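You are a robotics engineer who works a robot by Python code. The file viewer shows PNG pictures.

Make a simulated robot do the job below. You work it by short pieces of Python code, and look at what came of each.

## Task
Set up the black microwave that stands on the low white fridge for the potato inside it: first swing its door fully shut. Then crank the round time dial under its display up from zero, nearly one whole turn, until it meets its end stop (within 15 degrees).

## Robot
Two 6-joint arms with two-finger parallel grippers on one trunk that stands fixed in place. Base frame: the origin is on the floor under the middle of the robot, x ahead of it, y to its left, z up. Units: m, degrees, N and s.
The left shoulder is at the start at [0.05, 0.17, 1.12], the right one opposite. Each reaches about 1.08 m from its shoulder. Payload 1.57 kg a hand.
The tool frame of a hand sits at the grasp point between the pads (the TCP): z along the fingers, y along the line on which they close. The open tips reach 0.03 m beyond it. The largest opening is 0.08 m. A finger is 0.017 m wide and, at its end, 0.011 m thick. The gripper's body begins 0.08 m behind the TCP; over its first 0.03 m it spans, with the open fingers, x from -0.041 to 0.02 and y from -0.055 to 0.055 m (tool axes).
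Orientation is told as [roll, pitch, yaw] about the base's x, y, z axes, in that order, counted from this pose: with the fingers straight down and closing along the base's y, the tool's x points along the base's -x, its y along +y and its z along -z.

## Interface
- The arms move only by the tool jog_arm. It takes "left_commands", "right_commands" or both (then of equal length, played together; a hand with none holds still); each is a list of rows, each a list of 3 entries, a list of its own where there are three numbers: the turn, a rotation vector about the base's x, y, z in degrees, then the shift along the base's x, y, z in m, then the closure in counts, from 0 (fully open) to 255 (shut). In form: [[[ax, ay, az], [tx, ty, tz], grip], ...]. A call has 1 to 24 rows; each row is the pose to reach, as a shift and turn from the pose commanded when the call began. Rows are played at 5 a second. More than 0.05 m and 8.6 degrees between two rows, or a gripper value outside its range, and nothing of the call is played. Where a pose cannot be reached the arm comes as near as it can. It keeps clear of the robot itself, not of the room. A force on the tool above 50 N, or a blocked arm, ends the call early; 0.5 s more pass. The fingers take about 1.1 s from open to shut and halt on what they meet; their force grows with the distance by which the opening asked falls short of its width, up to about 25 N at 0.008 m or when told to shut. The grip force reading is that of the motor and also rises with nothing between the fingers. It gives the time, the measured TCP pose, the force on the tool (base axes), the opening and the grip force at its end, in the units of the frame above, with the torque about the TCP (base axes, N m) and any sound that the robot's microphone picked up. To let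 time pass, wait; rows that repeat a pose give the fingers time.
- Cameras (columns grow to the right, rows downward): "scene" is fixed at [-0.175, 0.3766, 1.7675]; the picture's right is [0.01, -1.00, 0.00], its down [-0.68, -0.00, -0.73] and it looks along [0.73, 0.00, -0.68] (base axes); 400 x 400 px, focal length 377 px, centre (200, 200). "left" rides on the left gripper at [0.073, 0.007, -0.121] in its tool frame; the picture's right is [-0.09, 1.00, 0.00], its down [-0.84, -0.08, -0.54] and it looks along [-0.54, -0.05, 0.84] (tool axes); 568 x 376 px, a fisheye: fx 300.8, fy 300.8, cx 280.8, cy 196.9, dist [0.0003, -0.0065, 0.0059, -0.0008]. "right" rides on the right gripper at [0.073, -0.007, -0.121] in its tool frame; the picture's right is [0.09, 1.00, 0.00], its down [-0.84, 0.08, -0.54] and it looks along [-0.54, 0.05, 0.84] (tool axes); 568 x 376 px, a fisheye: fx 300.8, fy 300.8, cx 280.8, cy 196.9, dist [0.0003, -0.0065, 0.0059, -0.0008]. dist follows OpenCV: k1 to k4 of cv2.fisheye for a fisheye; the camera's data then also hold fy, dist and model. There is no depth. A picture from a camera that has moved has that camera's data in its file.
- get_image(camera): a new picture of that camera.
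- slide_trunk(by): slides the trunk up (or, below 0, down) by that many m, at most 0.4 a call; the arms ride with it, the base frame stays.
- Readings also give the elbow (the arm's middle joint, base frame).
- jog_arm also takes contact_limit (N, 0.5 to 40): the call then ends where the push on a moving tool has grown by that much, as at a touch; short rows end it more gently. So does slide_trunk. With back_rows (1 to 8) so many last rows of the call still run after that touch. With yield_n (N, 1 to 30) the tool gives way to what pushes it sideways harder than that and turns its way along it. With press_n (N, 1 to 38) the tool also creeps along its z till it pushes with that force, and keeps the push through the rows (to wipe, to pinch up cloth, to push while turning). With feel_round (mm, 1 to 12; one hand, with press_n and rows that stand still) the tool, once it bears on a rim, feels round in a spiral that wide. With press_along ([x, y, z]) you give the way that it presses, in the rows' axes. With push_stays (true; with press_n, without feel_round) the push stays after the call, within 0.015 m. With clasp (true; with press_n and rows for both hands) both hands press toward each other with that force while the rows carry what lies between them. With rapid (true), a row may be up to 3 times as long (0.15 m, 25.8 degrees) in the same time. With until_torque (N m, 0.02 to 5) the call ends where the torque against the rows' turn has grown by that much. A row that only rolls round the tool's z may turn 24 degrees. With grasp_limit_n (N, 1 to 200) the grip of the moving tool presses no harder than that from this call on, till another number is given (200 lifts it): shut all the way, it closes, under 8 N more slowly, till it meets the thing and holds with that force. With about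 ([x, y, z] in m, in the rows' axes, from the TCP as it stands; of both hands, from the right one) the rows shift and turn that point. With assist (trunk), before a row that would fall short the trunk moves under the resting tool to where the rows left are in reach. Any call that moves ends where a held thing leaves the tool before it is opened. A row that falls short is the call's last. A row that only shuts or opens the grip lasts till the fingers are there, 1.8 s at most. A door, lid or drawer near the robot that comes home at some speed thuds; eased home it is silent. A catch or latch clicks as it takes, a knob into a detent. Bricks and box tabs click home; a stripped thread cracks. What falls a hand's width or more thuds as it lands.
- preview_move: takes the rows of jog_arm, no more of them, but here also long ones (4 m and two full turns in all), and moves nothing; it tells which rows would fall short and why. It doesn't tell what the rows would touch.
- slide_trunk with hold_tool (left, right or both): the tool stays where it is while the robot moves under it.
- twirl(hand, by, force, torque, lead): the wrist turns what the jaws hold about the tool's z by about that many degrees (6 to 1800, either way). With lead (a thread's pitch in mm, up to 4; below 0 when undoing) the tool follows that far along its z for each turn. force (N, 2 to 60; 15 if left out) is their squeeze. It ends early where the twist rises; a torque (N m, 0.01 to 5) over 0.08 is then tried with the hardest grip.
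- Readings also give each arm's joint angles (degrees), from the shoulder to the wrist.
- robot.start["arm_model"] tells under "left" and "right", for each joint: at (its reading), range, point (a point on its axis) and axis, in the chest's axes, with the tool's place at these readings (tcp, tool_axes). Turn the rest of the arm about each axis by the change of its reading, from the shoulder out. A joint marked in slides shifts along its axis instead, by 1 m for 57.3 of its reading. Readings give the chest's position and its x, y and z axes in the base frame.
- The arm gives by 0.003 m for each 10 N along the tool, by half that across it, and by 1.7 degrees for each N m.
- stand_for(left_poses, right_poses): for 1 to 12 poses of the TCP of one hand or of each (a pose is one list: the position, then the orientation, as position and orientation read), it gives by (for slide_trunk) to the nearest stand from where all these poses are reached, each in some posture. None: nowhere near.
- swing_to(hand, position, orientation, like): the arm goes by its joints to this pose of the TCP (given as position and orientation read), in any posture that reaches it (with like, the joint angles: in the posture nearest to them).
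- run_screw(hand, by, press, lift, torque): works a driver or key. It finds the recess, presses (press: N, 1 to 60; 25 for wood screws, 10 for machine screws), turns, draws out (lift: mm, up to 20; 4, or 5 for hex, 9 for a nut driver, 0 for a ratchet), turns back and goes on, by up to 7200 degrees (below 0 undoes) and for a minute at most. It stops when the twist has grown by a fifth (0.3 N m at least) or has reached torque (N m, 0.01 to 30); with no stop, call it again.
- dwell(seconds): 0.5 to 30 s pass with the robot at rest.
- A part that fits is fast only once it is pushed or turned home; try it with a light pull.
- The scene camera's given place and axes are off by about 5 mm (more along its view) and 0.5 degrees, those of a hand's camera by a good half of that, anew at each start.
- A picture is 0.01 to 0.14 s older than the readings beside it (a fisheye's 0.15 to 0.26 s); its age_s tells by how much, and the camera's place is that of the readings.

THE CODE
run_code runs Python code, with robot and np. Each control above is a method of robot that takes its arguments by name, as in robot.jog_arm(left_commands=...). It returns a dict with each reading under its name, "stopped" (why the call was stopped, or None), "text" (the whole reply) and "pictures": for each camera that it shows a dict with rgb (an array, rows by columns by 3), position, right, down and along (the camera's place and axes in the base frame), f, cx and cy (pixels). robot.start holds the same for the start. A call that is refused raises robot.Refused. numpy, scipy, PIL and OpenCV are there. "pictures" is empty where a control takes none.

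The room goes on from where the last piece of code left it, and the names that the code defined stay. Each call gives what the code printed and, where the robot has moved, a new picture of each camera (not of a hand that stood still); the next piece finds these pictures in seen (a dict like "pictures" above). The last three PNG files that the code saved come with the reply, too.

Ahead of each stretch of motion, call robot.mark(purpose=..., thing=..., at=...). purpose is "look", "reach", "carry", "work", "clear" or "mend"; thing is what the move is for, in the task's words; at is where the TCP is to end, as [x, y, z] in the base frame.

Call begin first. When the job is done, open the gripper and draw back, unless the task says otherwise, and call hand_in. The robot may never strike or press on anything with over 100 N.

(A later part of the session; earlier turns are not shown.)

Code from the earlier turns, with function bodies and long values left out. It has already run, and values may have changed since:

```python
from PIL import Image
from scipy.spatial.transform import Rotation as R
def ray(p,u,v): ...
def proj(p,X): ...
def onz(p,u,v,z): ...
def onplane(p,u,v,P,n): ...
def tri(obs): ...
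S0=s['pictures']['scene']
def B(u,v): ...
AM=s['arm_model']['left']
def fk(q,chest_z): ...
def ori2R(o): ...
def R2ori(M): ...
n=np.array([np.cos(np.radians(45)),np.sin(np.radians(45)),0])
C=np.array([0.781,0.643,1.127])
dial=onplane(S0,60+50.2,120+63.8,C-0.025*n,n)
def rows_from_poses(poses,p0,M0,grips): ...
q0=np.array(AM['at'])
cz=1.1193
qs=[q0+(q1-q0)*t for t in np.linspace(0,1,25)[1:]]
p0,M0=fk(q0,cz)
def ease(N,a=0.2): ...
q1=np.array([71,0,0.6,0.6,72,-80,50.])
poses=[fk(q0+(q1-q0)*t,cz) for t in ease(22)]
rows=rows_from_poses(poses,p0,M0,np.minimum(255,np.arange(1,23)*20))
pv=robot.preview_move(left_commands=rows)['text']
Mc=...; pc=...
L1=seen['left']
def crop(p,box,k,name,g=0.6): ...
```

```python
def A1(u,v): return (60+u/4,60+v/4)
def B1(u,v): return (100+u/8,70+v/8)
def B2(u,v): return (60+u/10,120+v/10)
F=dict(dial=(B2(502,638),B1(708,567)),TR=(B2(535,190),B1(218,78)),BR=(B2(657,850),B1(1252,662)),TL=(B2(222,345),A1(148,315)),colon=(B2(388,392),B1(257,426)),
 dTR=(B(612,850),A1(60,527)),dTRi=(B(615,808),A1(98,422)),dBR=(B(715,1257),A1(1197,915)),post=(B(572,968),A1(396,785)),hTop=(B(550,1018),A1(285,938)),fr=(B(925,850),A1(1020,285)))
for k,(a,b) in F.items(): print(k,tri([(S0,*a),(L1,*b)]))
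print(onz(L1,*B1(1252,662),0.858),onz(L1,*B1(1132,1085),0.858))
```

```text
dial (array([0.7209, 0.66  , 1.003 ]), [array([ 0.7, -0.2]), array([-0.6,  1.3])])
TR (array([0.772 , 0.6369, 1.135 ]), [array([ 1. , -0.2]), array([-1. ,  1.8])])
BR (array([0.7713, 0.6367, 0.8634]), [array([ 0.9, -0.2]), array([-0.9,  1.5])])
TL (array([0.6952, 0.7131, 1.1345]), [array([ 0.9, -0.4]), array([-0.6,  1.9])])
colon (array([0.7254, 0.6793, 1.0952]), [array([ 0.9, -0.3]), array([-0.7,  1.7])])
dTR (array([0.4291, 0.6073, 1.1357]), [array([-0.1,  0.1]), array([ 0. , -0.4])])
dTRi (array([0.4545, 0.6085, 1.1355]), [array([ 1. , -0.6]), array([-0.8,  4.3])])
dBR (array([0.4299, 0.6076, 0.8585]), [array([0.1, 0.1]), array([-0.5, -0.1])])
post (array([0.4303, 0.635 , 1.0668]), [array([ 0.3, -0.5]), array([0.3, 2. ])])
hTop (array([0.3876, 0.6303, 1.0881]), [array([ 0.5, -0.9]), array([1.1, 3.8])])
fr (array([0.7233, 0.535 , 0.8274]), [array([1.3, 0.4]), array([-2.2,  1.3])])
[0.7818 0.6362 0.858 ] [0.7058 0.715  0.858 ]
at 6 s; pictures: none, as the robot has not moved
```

```python
from scipy.interpolate import CubicSpline
TL_=0.22
def toolM(phi,pitch,roll):
    ph,pi=np.radians(phi),np.radians(pitch)
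    z=np.array([np.cos(ph)*np.cos(pi),np.sin(ph)*np.cos(pi),-np.sin(pi)])
    x=np.array([0,0,1.]);x=x-(x@z)*z;x/=np.linalg.norm(x)
    x=R.from_rotvec(z*np.radians(roll)).apply(x)
    return np.stack([x,np.cross(z,x),z],1)
def tip_pose(tip,phi,roll,wz):
    pitch=np.degrees(np.arcsin((wz-tip[2])/(TL_+0.03)))
    M=toolM(phi,pitch,roll);return np.array(tip)-0.03*M[:,2],M
def params(p,M):
    z=M[:,2];phi=np.degrees(np.arctan2(z[1],z[0]));pitch=-np.degrees(np.arcsin(z[2]))
    M1=toolM(phi,pitch,0);roll=np.degrees(np.arctan2(M[:,0]@M1[:,1],M[:,0]@M1[:,0]))
    return np.array([*(p+0.03*z),phi,roll])
def wr(p,M):
    W=p-TL_*M[:,2];d=W[:2]-[0.05,0.1705];return round(np.linalg.norm(d),3),round(np.degrees(np.arctan2(d[1],d[0])),1),round(W[2],4)
wz=(pc-TL_*Mc[:,2])[2]
a0=params(pc,Mc);print(a0,wz)
way=np.array([a0,[0.358,0.632,1.088,10,18],[0.405,0.712,1.111,15,0]])
cs=CubicSpline([0,0.55,1],way)
poses=[tip_pose(a[:3],a[3],a[4],wz) for a in cs(ease(10,0.25))]
for p,M in poses: print(params(p,M),wr(p,M))
rows=rows_from_poses(poses,pc,Mc,255)
pv=robot.preview_move(left_commands=rows)['text'];print(pv)
if pv.startswith('every'):
    robot.mark(purpose='reach',thing='microwave door',at=[float(x) for x in poses[-1][0]])
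    r=robot.jog_arm(left_commands=rows);print(r['text'])
    pc,Mc=poses[-1];print(pc,R2ori(Mc))
```

```text
[ 0.4225  0.5334  1.0441 -8.4877 43.2452] 1.120149428870668
[ 0.4127  0.541   1.0482 -6.5656 41.1583] (np.float64(0.417), np.float64(72.6), np.float64(1.1201))
[ 0.3944  0.5575  1.0564 -2.7231 36.7587] (np.float64(0.412), np.float64(75.5), np.float64(1.1201))
[ 0.3758  0.5794  1.0667  1.8145 31.0461] (np.float64(0.409), np.float64(78.5), np.float64(1.1201))
[ 0.3638  0.6013  1.0761  5.6829 25.5091] (np.float64(0.412), np.float64(80.4), np.float64(1.1201))
[ 0.3583  0.6231  1.0847  8.8819 20.1475] (np.float64(0.419), np.float64(81.2), np.float64(1.1201))
[ 0.3595  0.6448  1.0925 11.4116 14.9615] (np.float64(0.43), np.float64(81.2), np.float64(1.1201))
[ 0.3672  0.6666  1.0993 13.2719  9.9509] (np.float64(0.445), np.float64(80.3), np.float64(1.1201))
[ 0.3816  0.6882  1.1054 14.4629  5.1158] (np.float64(0.464), np.float64(78.8), np.float64(1.1201))
[ 0.3967  0.7044  1.1093 14.917   1.6047] (np.float64(0.481), np.float64(77.4), np.float64(1.1201))
[ 0.405  0.712  1.111 15.    -0.   ] (np.float64(0.49), np.float64(76.6), np.float64(1.1201))
max step 0.02871418226123637 8.439791535569862
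every row is in reach
time: 8.0
left_position: [0.3756, 0.7036, 1.1112]
left_orientation: [3.3, 88.1, -162.0]
left_force: [0.4, 0.8, 0.7]
left_wrist_torque: [-0.01, 0.02, 0.04]
left_finger_gap: 0.0
left_finger_force: 20.3
left_joint angles: [76.6, 0.0, 2.4, 2.7, 88.0, -61.7, 91.0]
left_elbow: [0.1393, 0.5484, 1.1218]
right_position: [0.4298, -0.0592, 0.9009]
right_orientation: [-5.5, 3.4, 18.8]
right_force: [0.2, 0.2, -0.7]
right_wrist_torque: [-0.01, 0.02, -0.02]
right_finger_gap: 0.0798
right_finger_force: 0.1
right_joint angles: [-19.2, 0.0, 0.2, 0.2, -5.5, -93.4, 0.1]
right_elbow: [0.3429, -0.0697, 1.1207]
left joints allow a turn about the tool's z of: [0.0, 0.0]
trunk travel left (down, up): [-0.625, 0.345]
chest position: [0.0004, 0.0011, 1.1197]
chest axes: [[1.0, 0.0, 0.0003], [0.0, 1.0, -0.0008], [-0.0003, 0.0008, 1.0]]
[0.376  0.7042 1.1121] [   0.       87.9026 -165.    ]
at 8 s; pictures: scene, left
```

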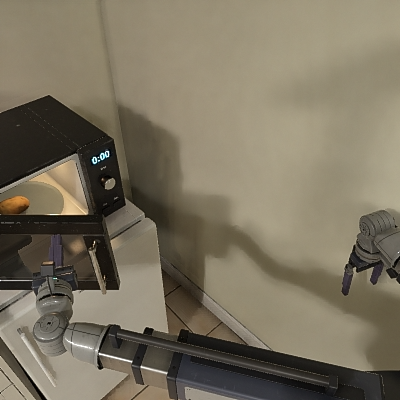

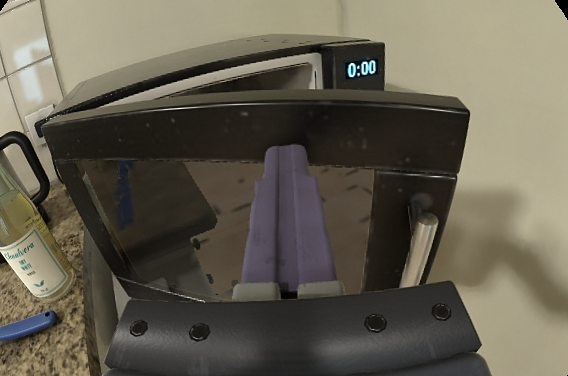

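```python
L2=seen['left']
crop(L2,(20,10,500,250),3,'a.png')
print(onz(L2,43,124,1.135),onz(L2,469,111,1.135),onz(L2,385,42,1.135),onz(L2,334,44,1.135))
print(tri([(L2,469,111),(L1,*A1(60,527))]))
print(tri([(L2,385,42),(L1,*B1(218,78))]))
print(tri([(L2,358.5,69.5),(L1,*B1(257,426))]))
H=np.array([0.4297,0.982,1.111])
def door_tip(th,rad=0.27,off=0):
    t=np.radians(th);nn=np.array([np.cos(t),np.sin(t),0]);return H+rad*np.array([np.sin(t),-np.cos(t),0])+(off-0.004)*nn
print(door_tip(0.5),door_tip(45.2))
```

```text
[0.4461 1.0031 1.135 ] [0.4425 0.6    1.135 ] [0.8425 0.628  1.135 ] [0.7845 0.7173 1.135 ]
(array([0.4278, 0.6058, 1.1375]), [array([-1. ,  3.1]), array([-2.5, -2.2])])
(array([0.7744, 0.6334, 1.1382]), [array([-0.5,  1.9]), array([-1.4, -1.4])])
(array([0.7286, 0.6767, 1.0982]), [array([-0.5,  1.9]), array([-1.4, -1.3])])
[0.4281 0.712  1.111 ] [0.6185 0.7889 1.111 ]
at 8 s; pictures: a.png
```

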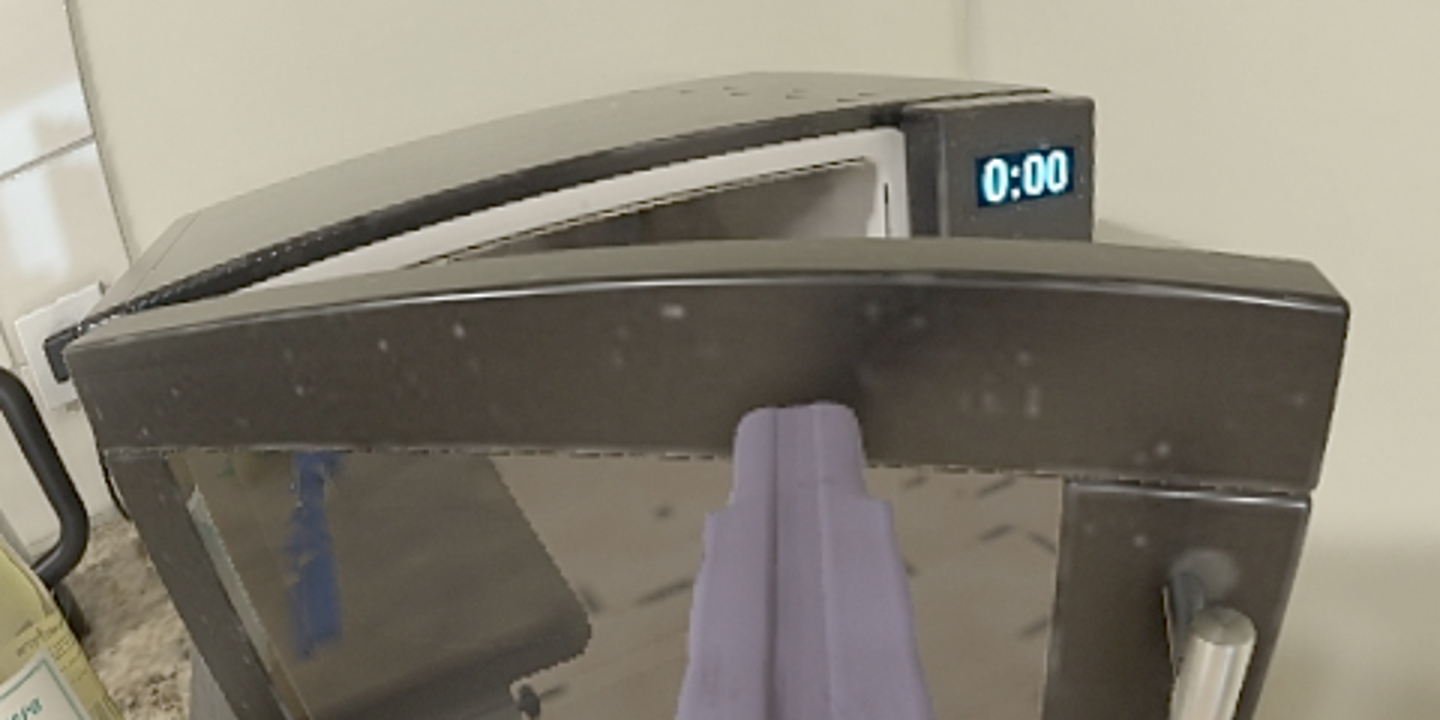

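```python
th0=-4.4;th1=40
poses=[]
for t in ease(20,0.2):
    th=th0+(th1-th0)*t
    poses.append(tip_pose(door_tip(th),15+(33-15)*t,0,wz))
print([wr(*x) for x in poses[::4]])
rows=rows_from_poses(poses,pc,Mc,255)
pv=robot.preview_move(left_commands=rows)['text'];print(pv)
if pv.startswith('every'):
    robot.mark(purpose='work',thing='microwave door',at=[float(x) for x in tip_pose(door_tip(45.2),34,0,wz)[0]])
    r=robot.jog_arm(left_commands=rows);print(r['text'])
    pc,Mc=poses[-1];print(pc,R2ori(Mc))
```

```text
[(np.float64(0.491), np.float64(76.2), np.float64(1.1201)), (np.float64(0.489), np.float64(70.7), np.float64(1.1201)), (np.float64(0.502), np.float64(64.4), np.float64(1.1201)), (np.float64(0.527), np.float64(59.1), np.float64(1.1201)), (np.float64(0.562), np.float64(55.1), np.float64(1.1201))]
max step 0.012372512835189966 1.04956268221575
every row is in reach
time: 12.6
left_position: [0.5765, 0.7555, 1.1101]
left_orientation: [0.1, 88.1, -147.0]
left_force: [0.3, 0.5, 0.6]
left_wrist_torque: [-0.01, -0.01, 0.0]
left_finger_gap: 0.0
left_finger_force: 19.7
left_joint angles: [53.8, 0.0, 5.0, 5.2, 84.9, -21.1, 94.8]
left_elbow: [0.33, 0.5525, 1.1212]
right_position: [0.4301, -0.0592, 0.9007]
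right_orientation: [-5.5, 3.4, 18.8]
right_force: [0.1, 0.3, -0.4]
right_wrist_torque: [0.0, 0.02, 0.02]
right_finger_gap: 0.0798
right_finger_force: 0.0
right_joint angles: [-19.2, 0.0, 0.2, 0.2, -5.5, -93.4, 0.1]
right_elbow: [0.3429, -0.0697, 1.1207]
left joints allow a turn about the tool's z of: [260.0, -70.0]
trunk travel left (down, up): [-0.625, 0.345]
chest position: [0.0008, 0.0012, 1.1197]
chest axes: [[1.0, 0.0, 0.0], [0.0, 1.0, -0.0009], [0.0, 0.0009, 1.0]]
heard: click
[0.575  0.7563 1.1121] [  -0.       87.9026 -147.    ]
at 13 s; pictures: scene, left
```

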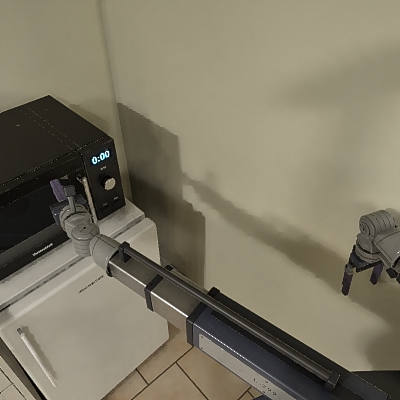

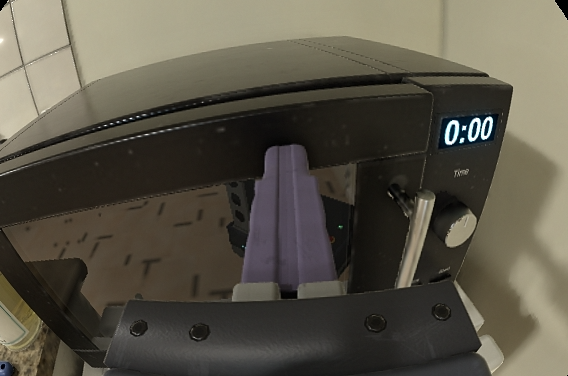

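```python
L3=seen['left'];S3=seen['scene']
crop(L3,(340,40,540,300),5,'a.png',0.5)
crop(S3,(0,110,150,280),7,'b.png',0.5)
crop(L3,(0,20,568,260),3,'c.png',0.5)
```

```text
at 13 s; pictures: a.png, b.png, c.png
```

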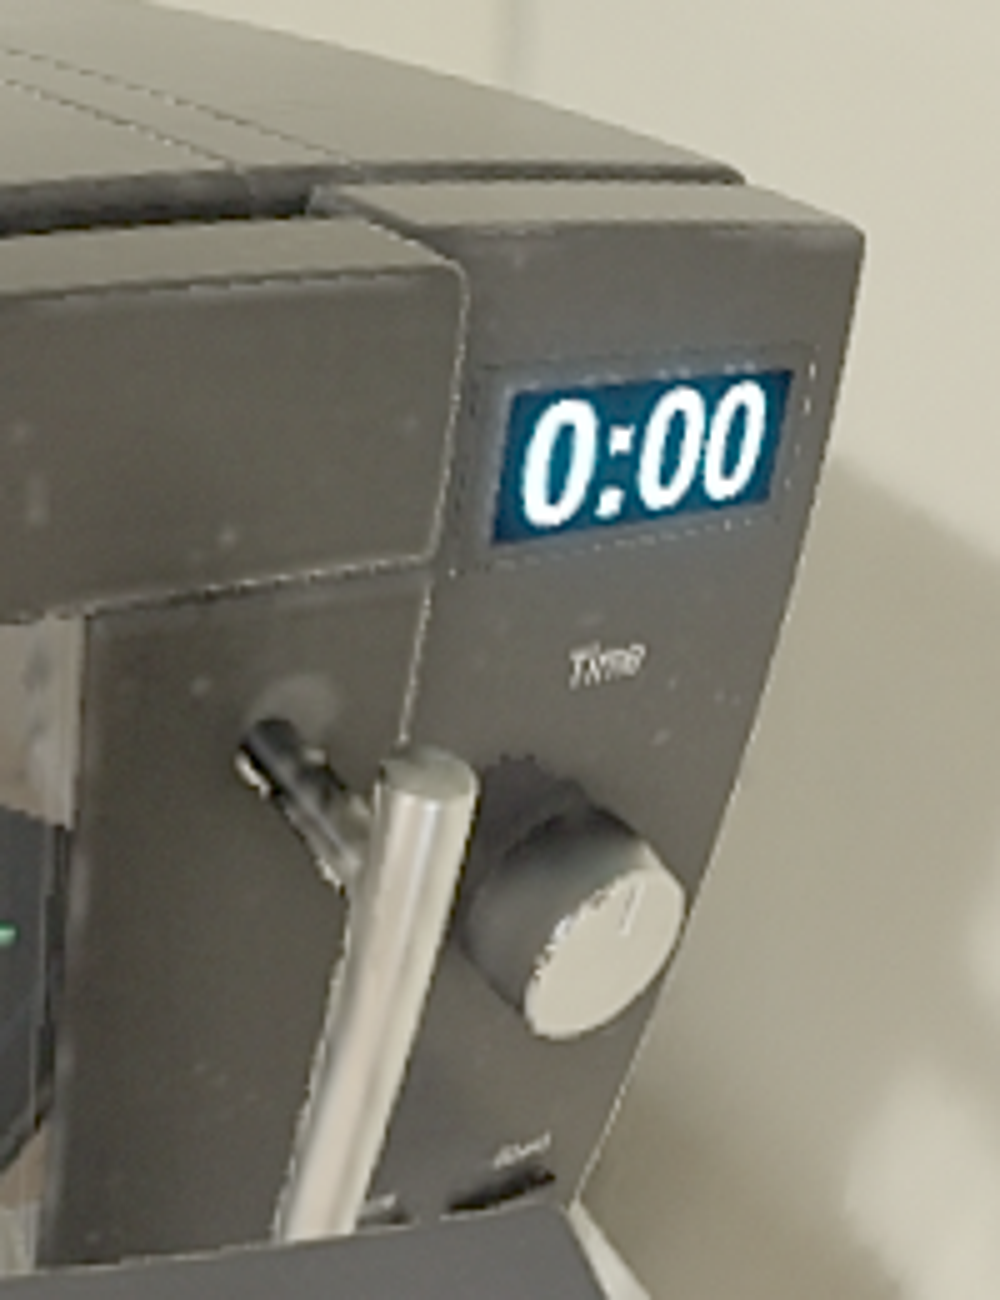

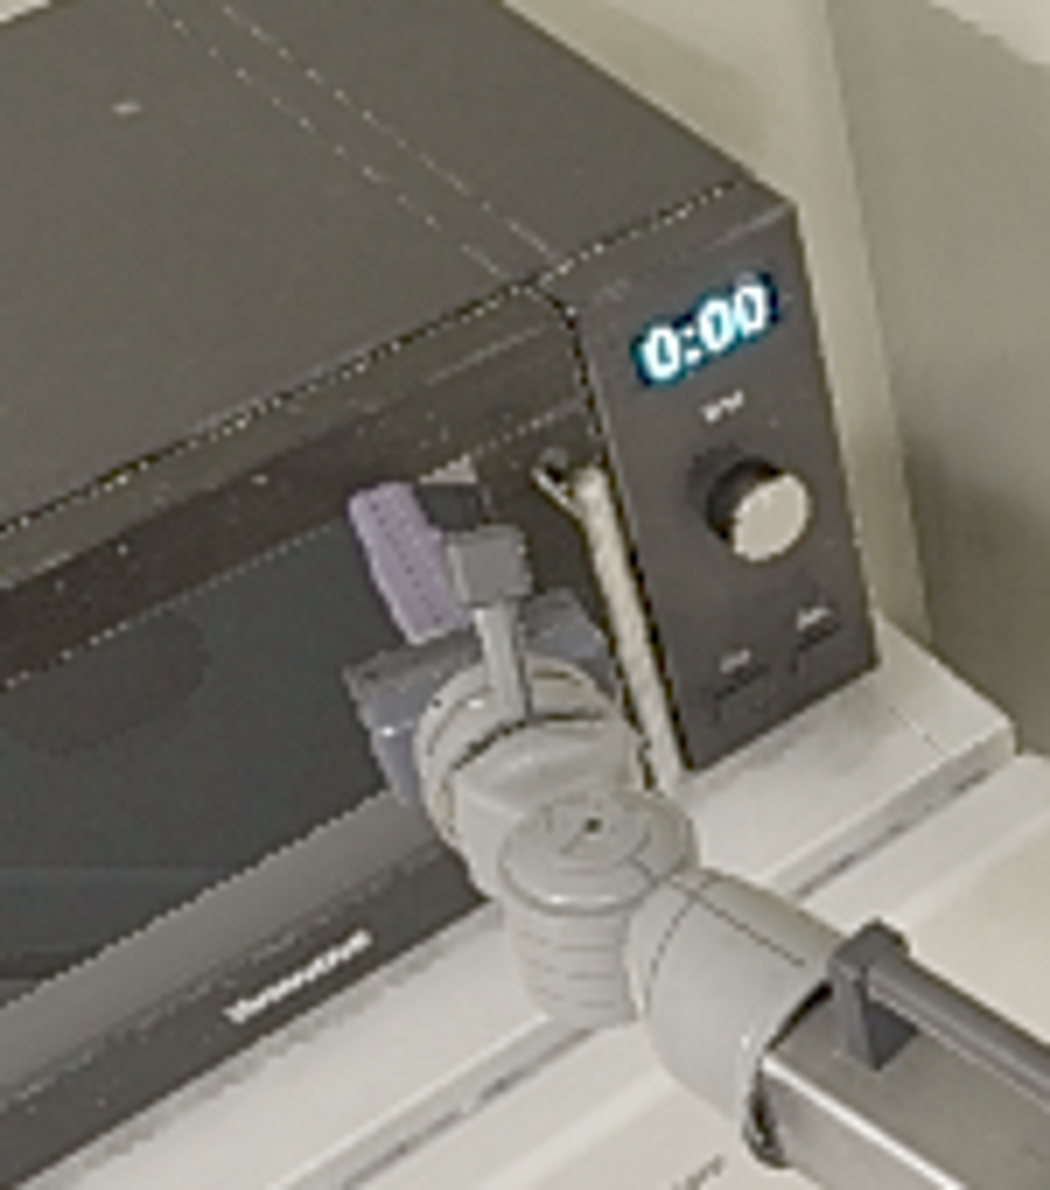

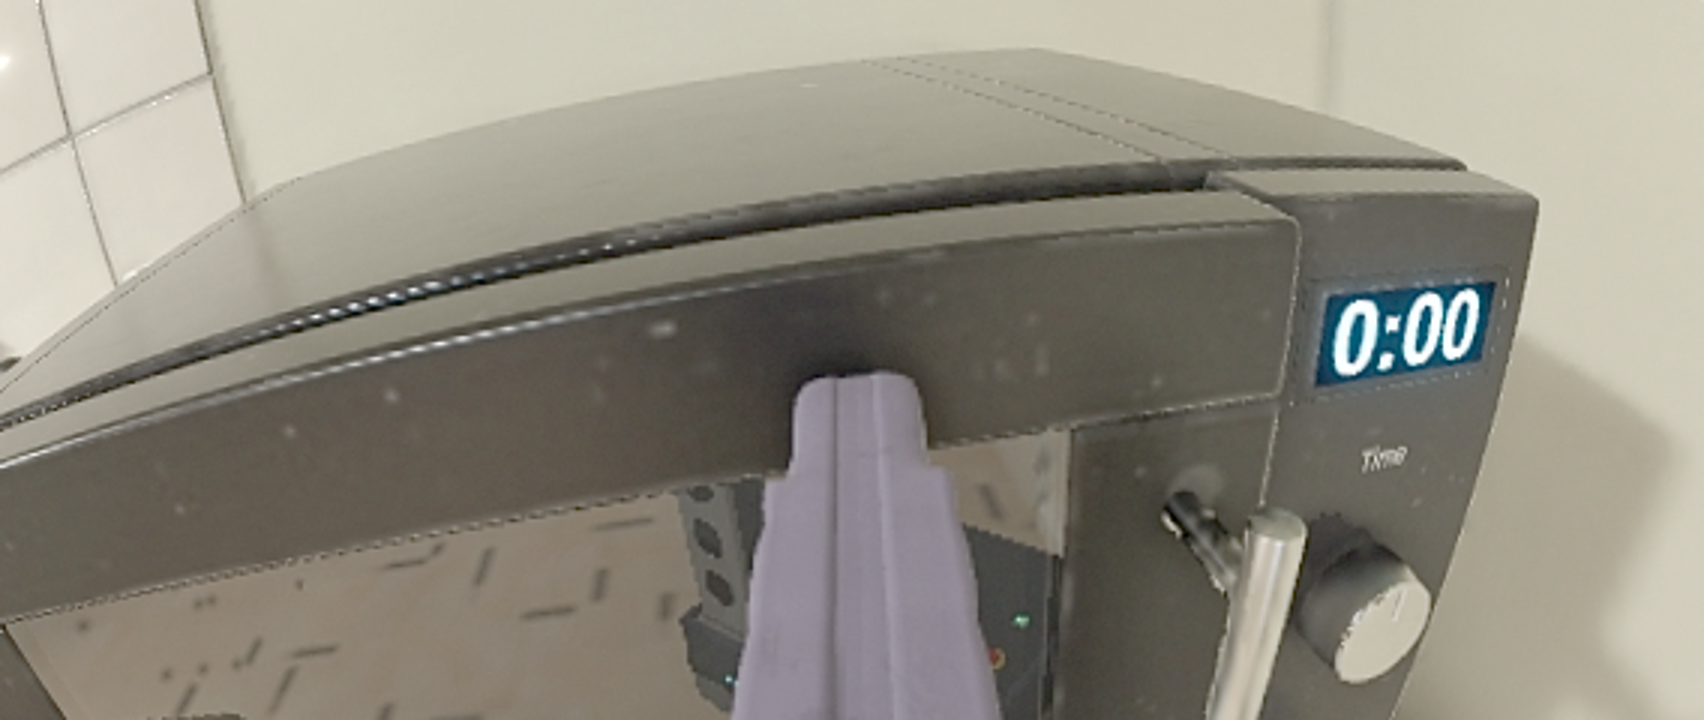

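```python
poses=[tip_pose(door_tip(th),33,0,wz) for th in np.linspace(40,47,11)[1:]]
rows=rows_from_poses(poses,pc,Mc,255)
robot.mark(purpose='work',thing='microwave door',at=[float(x) for x in tip_pose(door_tip(45),33,0,wz)[0]])
r=robot.jog_arm(left_commands=rows,contact_limit=10);print(r['text'])
L4=robot.get_image(camera='left')['pictures']['left'];S4=robot.get_image(camera='scene')['pictures']['scene']
crop(L4,(340,40,560,320),4,'a.png',0.5)
crop(S4,(0,110,150,280),7,'b.png',0.5)
```

```text
max step 0.003299013743070154 0.0
time: 14.7
left_position: [0.5898, 0.7686, 1.11]
left_orientation: [1.4, 87.8, -145.9]
left_force: [-0.8, -1.8, -1.3]
left_wrist_torque: [-0.03, 0.04, 0.04]
left_finger_gap: 0.0
left_finger_force: 19.8
left_joint angles: [53.4, 0.0, 5.5, 5.7, 83.9, -20.7, 95.7]
left_elbow: [0.3458, 0.5685, 1.1202]
right_position: [0.4301, -0.0591, 0.9008]
right_orientation: [-5.5, 3.4, 18.8]
right_force: [0.6, 0.0, -0.3]
right_wrist_torque: [0.01, 0.02, -0.03]
right_finger_gap: 0.0798
right_finger_force: 0.0
right_joint angles: [-19.2, 0.0, 0.2, 0.2, -5.5, -93.4, 0.1]
right_elbow: [0.3429, -0.0697, 1.1207]
left joints allow a turn about the tool's z of: [260.0, -70.0]
trunk travel left (down, up): [-0.625, 0.345]
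chest position: [0.0008, 0.0012, 1.1197]
chest axes: [[1.0, 0.0, 0.0], [0.0, 1.0, -0.0009], [0.0, 0.0009, 1.0]]
stopped in row 8 (left hand): the force on the tool changed by as much as was asked; the commanded pose now lies on the row's line, as far along as the tool got
at 15 s; pictures: scene, left, a.png, b.png
```

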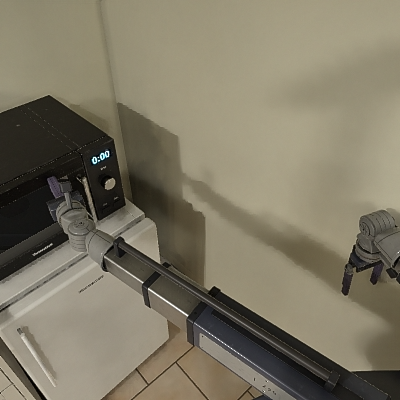

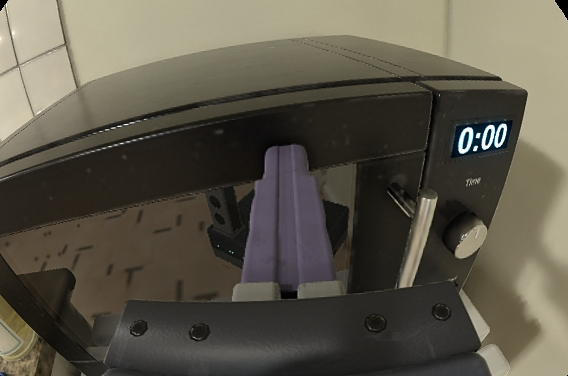

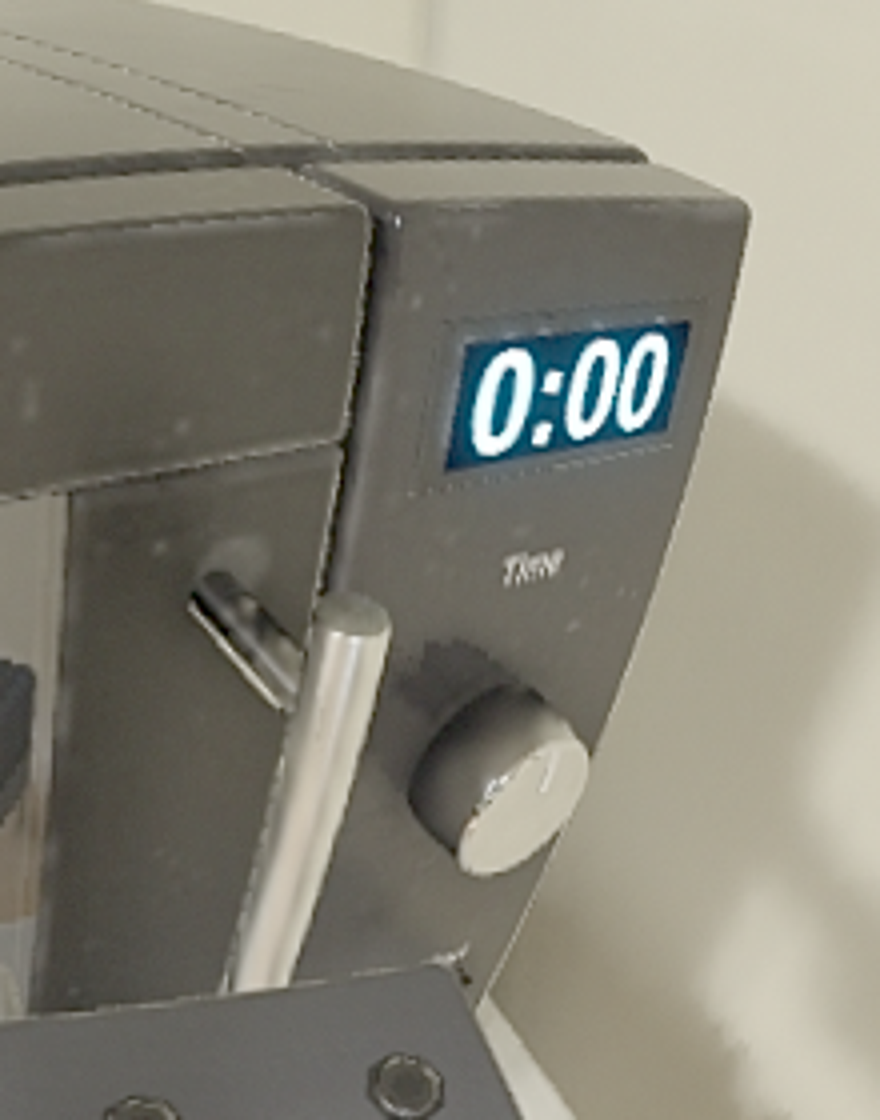

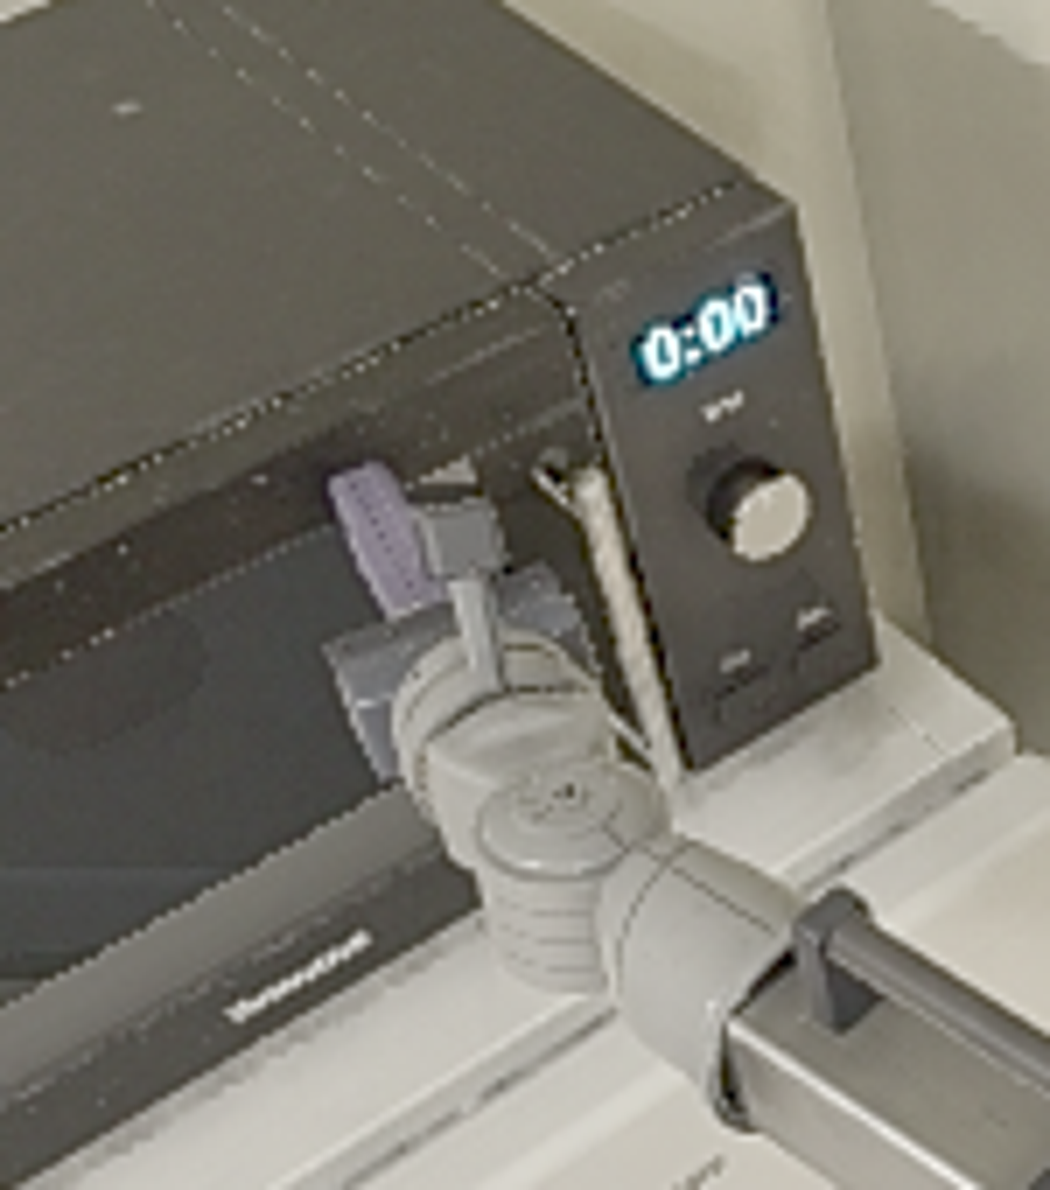

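```python
from scipy.optimize import least_squares
def A4(u,v): return (340+u/4,40+v/4)
crop(L4,(430,195,500,270),14,'a.png',0.6)
crop(L4,(420,70,540,200),9,'b.png',0.6)
crop(L1,(110,70,210,165),11,'c.png',0.6)
print(tri([(L4,*A4(523,798)),(L1,*B1(708,567))]))
print(tri([(L4,*A4(523,798)),(L1,*B1(708,567)),(S0,*B2(502,638))]))
print(tri([(L4,*A4(547,408)),(L1,*B1(257,426))]))
```

```text
(array([0.7243, 0.6584, 1.003 ]), [array([-0.6,  0.5]), array([-0.1, -0.5])])
(array([0.7207, 0.6593, 1.0043]), [array([-1.5,  1.8]), array([-1. ,  0.7]), array([ 0.8, -0.5])])
(array([0.7292, 0.6777, 1.0955]), [array([-0.3,  0.3]), array([-0.1, -0.2])])
at 15 s; pictures: a.png, b.png, c.png
```

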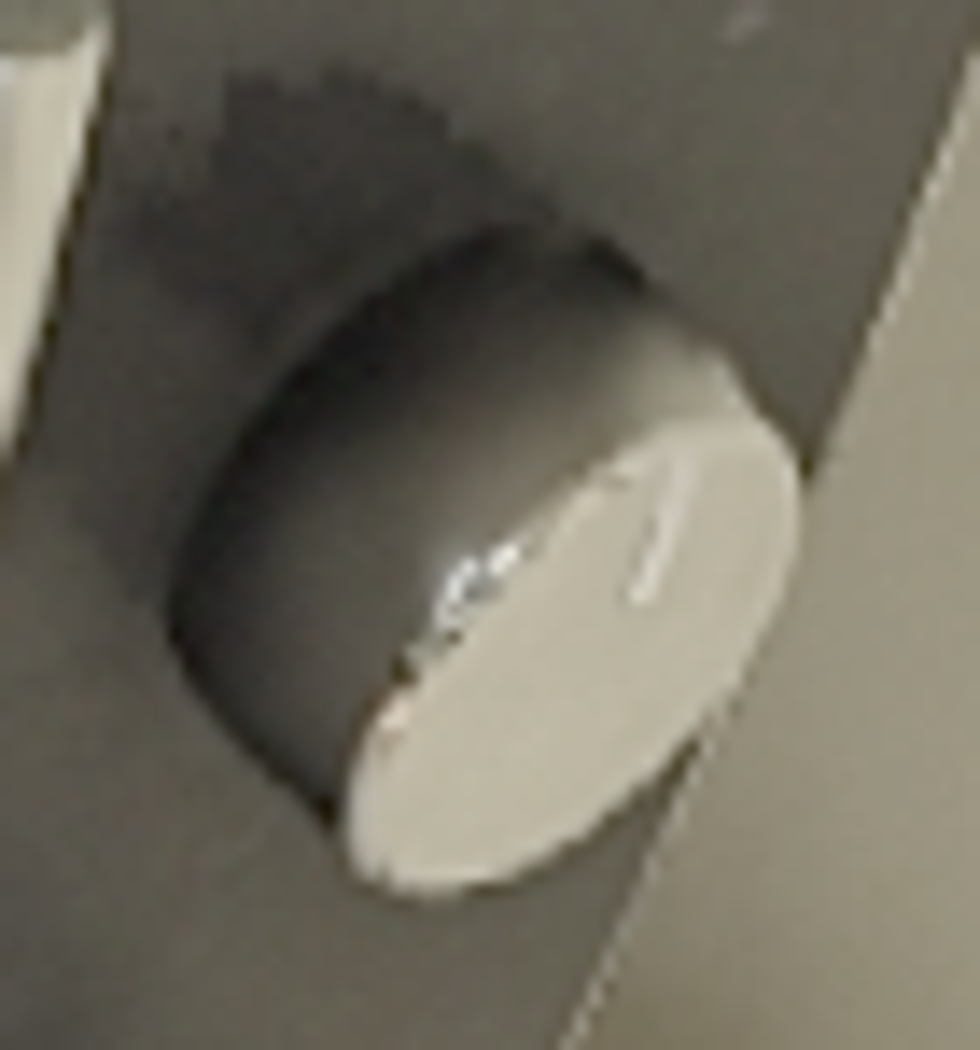

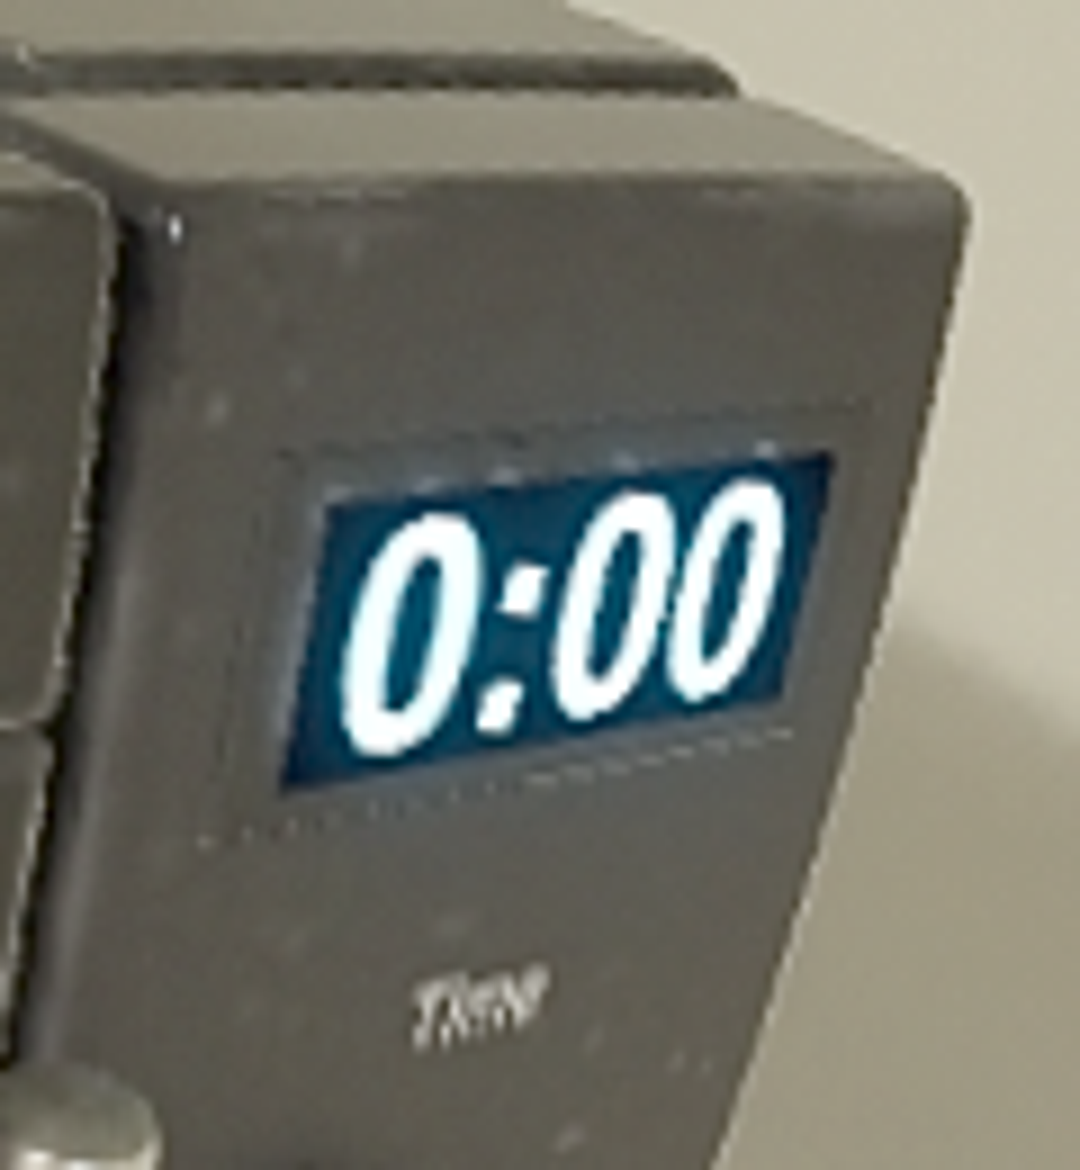

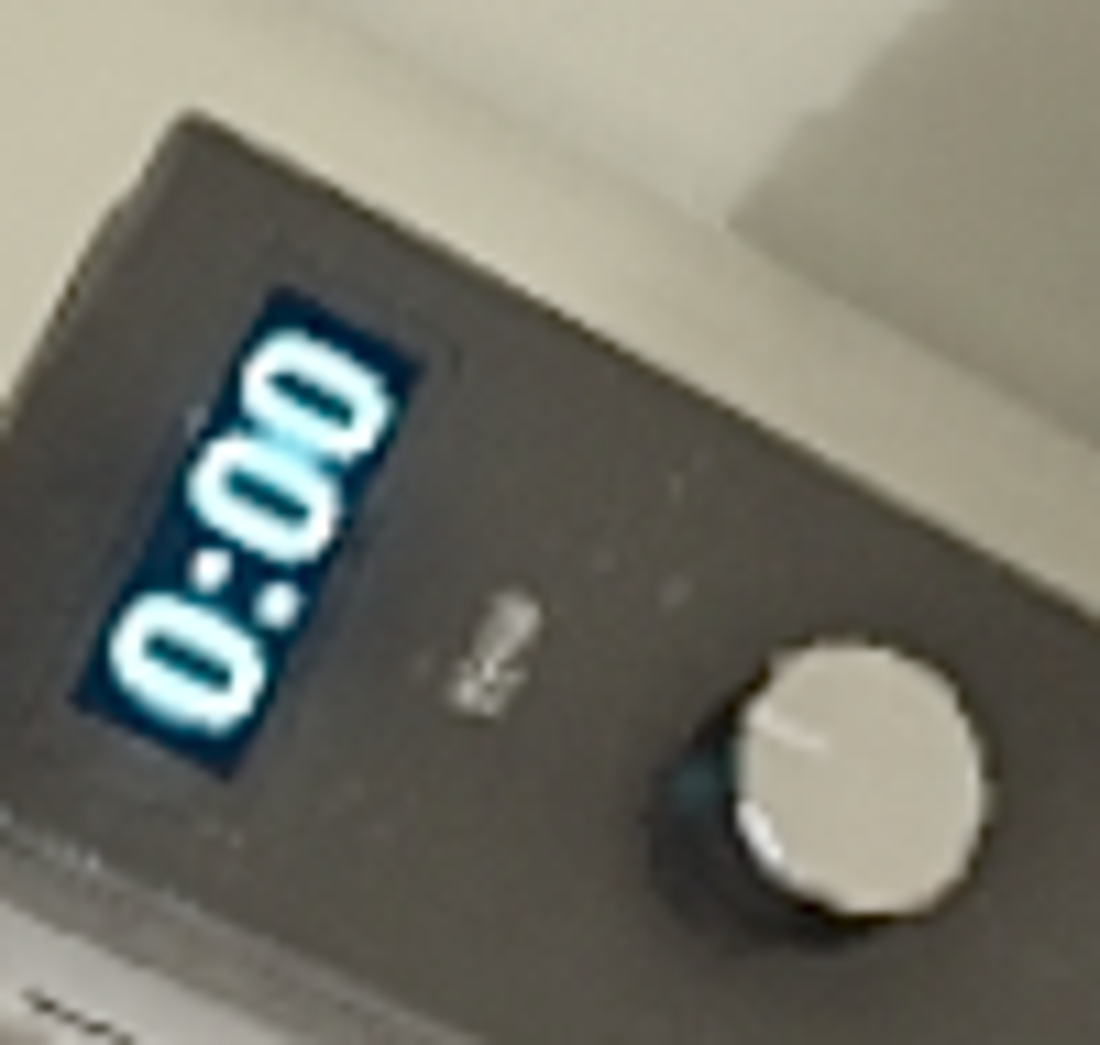

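```python
D=np.array([0.7243,0.6584,1.003])
pc=np.array([*r['left_position'][:2],pc[2]])
a0=params(pc,Mc);print(a0)
tt=np.array([n[1],-n[0],0])  # to the right along the front
end=D-0.055*n;end[2]=wz
mid=a0[:3]+0.05*tt-0.058*n;mid[2]=wz
way=np.array([a0,[*mid,36.5,-25],[*end,45,-79]])
from scipy.interpolate import PchipInterpolator
cs=CubicSpline([0,0.4,1],way);zz=PchipInterpolator([0,0.4,1],way[:,2])
ts=ease(14,0.22)
poses=[tip_pose([a[0],a[1],float(zz(t))],a[3],a[4],wz) for a,t in zip(cs(ts),ts)]
for p,M in poses:
    a=params(p,M);print(a,round(0.995-a[:3]@n,3),round((a[:3]-D)@tt,3),round(a[3]-wr(p,M)[1],1))
grips=np.linspace(255,50,15)[1:]
rows=rows_from_poses(poses,pc,Mc,grips)
pv=robot.preview_move(left_commands=rows);print(pv)
ext=[(poses[-1][0],R.from_rotvec(n*np.radians(a)).as_matrix()@poses[-1][1]) for a in np.linspace(0,336,9)[1:]]
print(robot.preview_move(left_commands=rows_from_poses(poses+ext,pc,Mc,50))['text'])
```

```text
[ 0.6149  0.7849  1.111  33.     -0.    ]
[ 0.6132  0.7795  1.1119 33.1777 -1.3798] 0.01 -0.164 -19.9
[ 0.6102  0.7685  1.1136 33.5636 -4.313 ] 0.02 -0.159 -19.0
[ 0.6072  0.7524  1.1161 34.2057 -9.0436] 0.034 -0.149 -17.3
[  0.6061   0.7363   1.1183  34.9495 -14.3486] 0.046 -0.139 -15.4
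[  0.607    0.7208   1.1197  35.7708 -20.0472] 0.056 -0.127 -13.0
[  0.61     0.7059   1.1201  36.6695 -26.1394] 0.065 -0.114 -10.3
[  0.6149   0.6916   1.1201  37.6458 -32.625 ] 0.071 -0.101 -7.5
[  0.6219   0.6779   1.1201  38.6996 -39.5042] 0.076 -0.086 -4.3
[  0.6309   0.6648   1.1201  39.831  -46.7769] 0.079 -0.071 -0.9
[  0.6419   0.6524   1.1201  41.0398 -54.4431] 0.08 -0.054 2.8
[  0.6549   0.6405   1.1201  42.3261 -62.5029] 0.079 -0.036 6.6
[  0.6693   0.6297   1.1201  43.6363 -70.625 ] 0.076 -0.019 10.4
[  0.6799   0.6228   1.1201  44.5436 -76.2055] 0.074 -0.006 13.0
[  0.6854   0.6195   1.1201  45.     -79.    ] 0.072 0.0 14.3
max step 0.018719259593050853 8.226995130865356
{'stopped': None, 'text': "left hand would fall short: row 10, 11, 12, 13 (row 10: the arm can't take that pose from this posture; short by 0.017 m and 8.0 degrees; another posture of the arm reaches the last pose; with assist the robot looks for a place from which the rows are in reach)", 'left hand would fall short': "row 10, 11, 12, 13 (row 10: the arm can't take that pose from this posture; short by 0.017 m and 8.0 degrees; another posture of the arm reaches the last pose; with assist the robot looks for a place from which the rows are in reach)", 'pictures': {}}
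max step 0.018719259593050853 42.00000000000004
left hand would fall short: row 21, 22 (row 21: the arm can't take that pose from this posture; short by 0.002 m and 313.0 degrees; another posture of the arm reaches the last pose; with assist the robot looks for a place from which the rows are in reach)
at 15 s; pictures: scene
```

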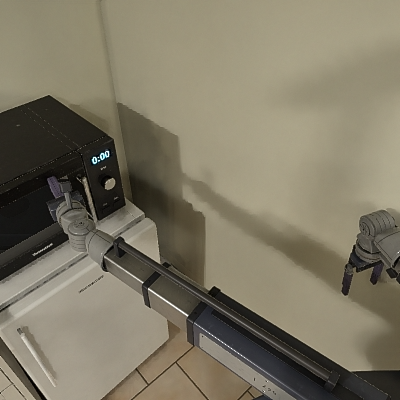

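```python
ts=0.36*ease(6,0.25)
poses=[tip_pose([a[0],a[1],float(zz(t))],a[3],a[4],wz) for a,t in zip(cs(ts),ts)]
def qof(p,M):
    a=params(p,M);rad,b,_=wr(p,M);e=(rad-0.6006)*57.3+11.49
    return np.array([b,0,e/2,e/2,90,a[3]-b,90-a[4]])
pe,Me=tip_pose(end,45,-79,wz)
qa=qof(*poses[-1]);qb=qof(pe,Me);print(qa,qb)
cl=[]
for t in np.linspace(0,1,9):
    a=params(*fk(qa+(qb-qa)*t,cz));cl.append(0.995-a[:3]@n);print(round(cl[-1],3),round((a[:3]-D)@tt,3),round(a[2],3))
rows=rows_from_poses(poses,pc,Mc,np.linspace(255,55,7)[1:])
pv=robot.preview_move(left_commands=rows)['text'];print(pv)
if pv.startswith('every') and min(cl)>0.055:
    robot.mark(purpose='clear',thing='microwave door',at=[float(x) for x in poses[-1][0]])
    r=robot.jog_arm(left_commands=rows);print(r['left_position'],r['left_joint angles'],r['stopped'])
    robot.mark(purpose='reach',thing='time dial',at=[float(x) for x in pe])
    r=robot.swing_to(hand='left',position=[float(x) for x in pe],orientation=[float(x) for x in R2ori(Me)],like=[float(x) for x in qb]);print(r['text'])
    pc,Mc=pe,Me;print(pc,R2ori(Mc))
```

```text
[ 48.2      0.       3.8369   3.8369  90.     -12.128  112.104 ] [ 30.7      0.       3.8083   3.8083  90.      14.3    169.    ]
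0.059 -0.123 1.12
0.058 -0.107 1.12
0.057 -0.092 1.12
0.058 -0.076 1.12
0.059 -0.061 1.12
0.061 -0.045 1.12
0.064 -0.03 1.12
0.068 -0.015 1.12
0.073 -0.0 1.12
max step 0.015414569798198993 4.945525382814116
every row is in reach
[0.5839, 0.6973, 1.1188] [48.1, 0.0, 3.7, 3.9, 90.0, -11.9, 112.2] None
time: 19.1
left_position: [0.6647, 0.5977, 1.1201]
left_orientation: [90.1, 11.1, -45.2]
left_force: [-0.2, 0.2, -0.1]
left_wrist_torque: [-0.03, 0.0, 0.01]
left_finger_gap: 0.0627
left_finger_force: 0.1
left_joint angles: [30.7, 0.0, 3.7, 3.9, 89.3, 14.1, 169.6]
left_elbow: [0.4256, 0.3942, 1.1193]
right_position: [0.4302, -0.0594, 0.9007]
right_orientation: [-5.5, 3.4, 18.8]
right_force: [0.3, -1.1, -0.2]
right_wrist_torque: [-0.04, -0.01, -0.03]
right_finger_gap: 0.0798
right_finger_force: 0.1
right_joint angles: [-19.2, 0.0, 0.2, 0.2, -5.5, -93.4, 0.1]
right_elbow: [0.3429, -0.0697, 1.1207]
trunk travel left (down, up): [-0.625, 0.345]
chest position: [0.0009, 0.0008, 1.1197]
chest axes: [[1.0, -0.0001, -0.0001], [0.0001, 1.0, -0.0006], [0.0001, 0.0006, 1.0]]
[0.6642 0.5983 1.1201] [ 90.  11. -45.]
at 19 s; pictures: scene, left
```

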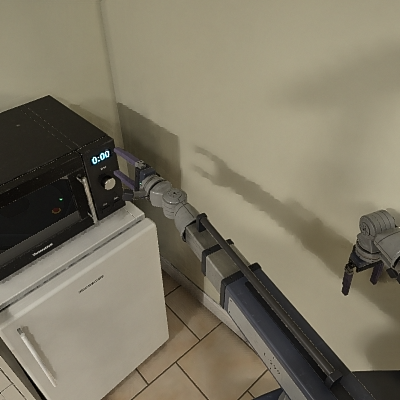

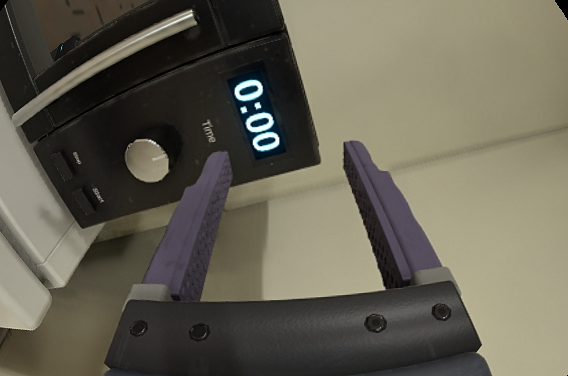

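```python
L5=robot.get_image(camera='left')['pictures']['left']
crop(L5,(110,120,190,200),12,'a.png',0.6)
crop(L5,(190,50,330,180),8,'b.png',0.6)
crop(L5,(0,0,340,260),4,'c.png',0.6)
print(proj(L5,D))
```

```text
[146.3293 168.7748]
at 19 s; pictures: a.png, b.png, c.png
```

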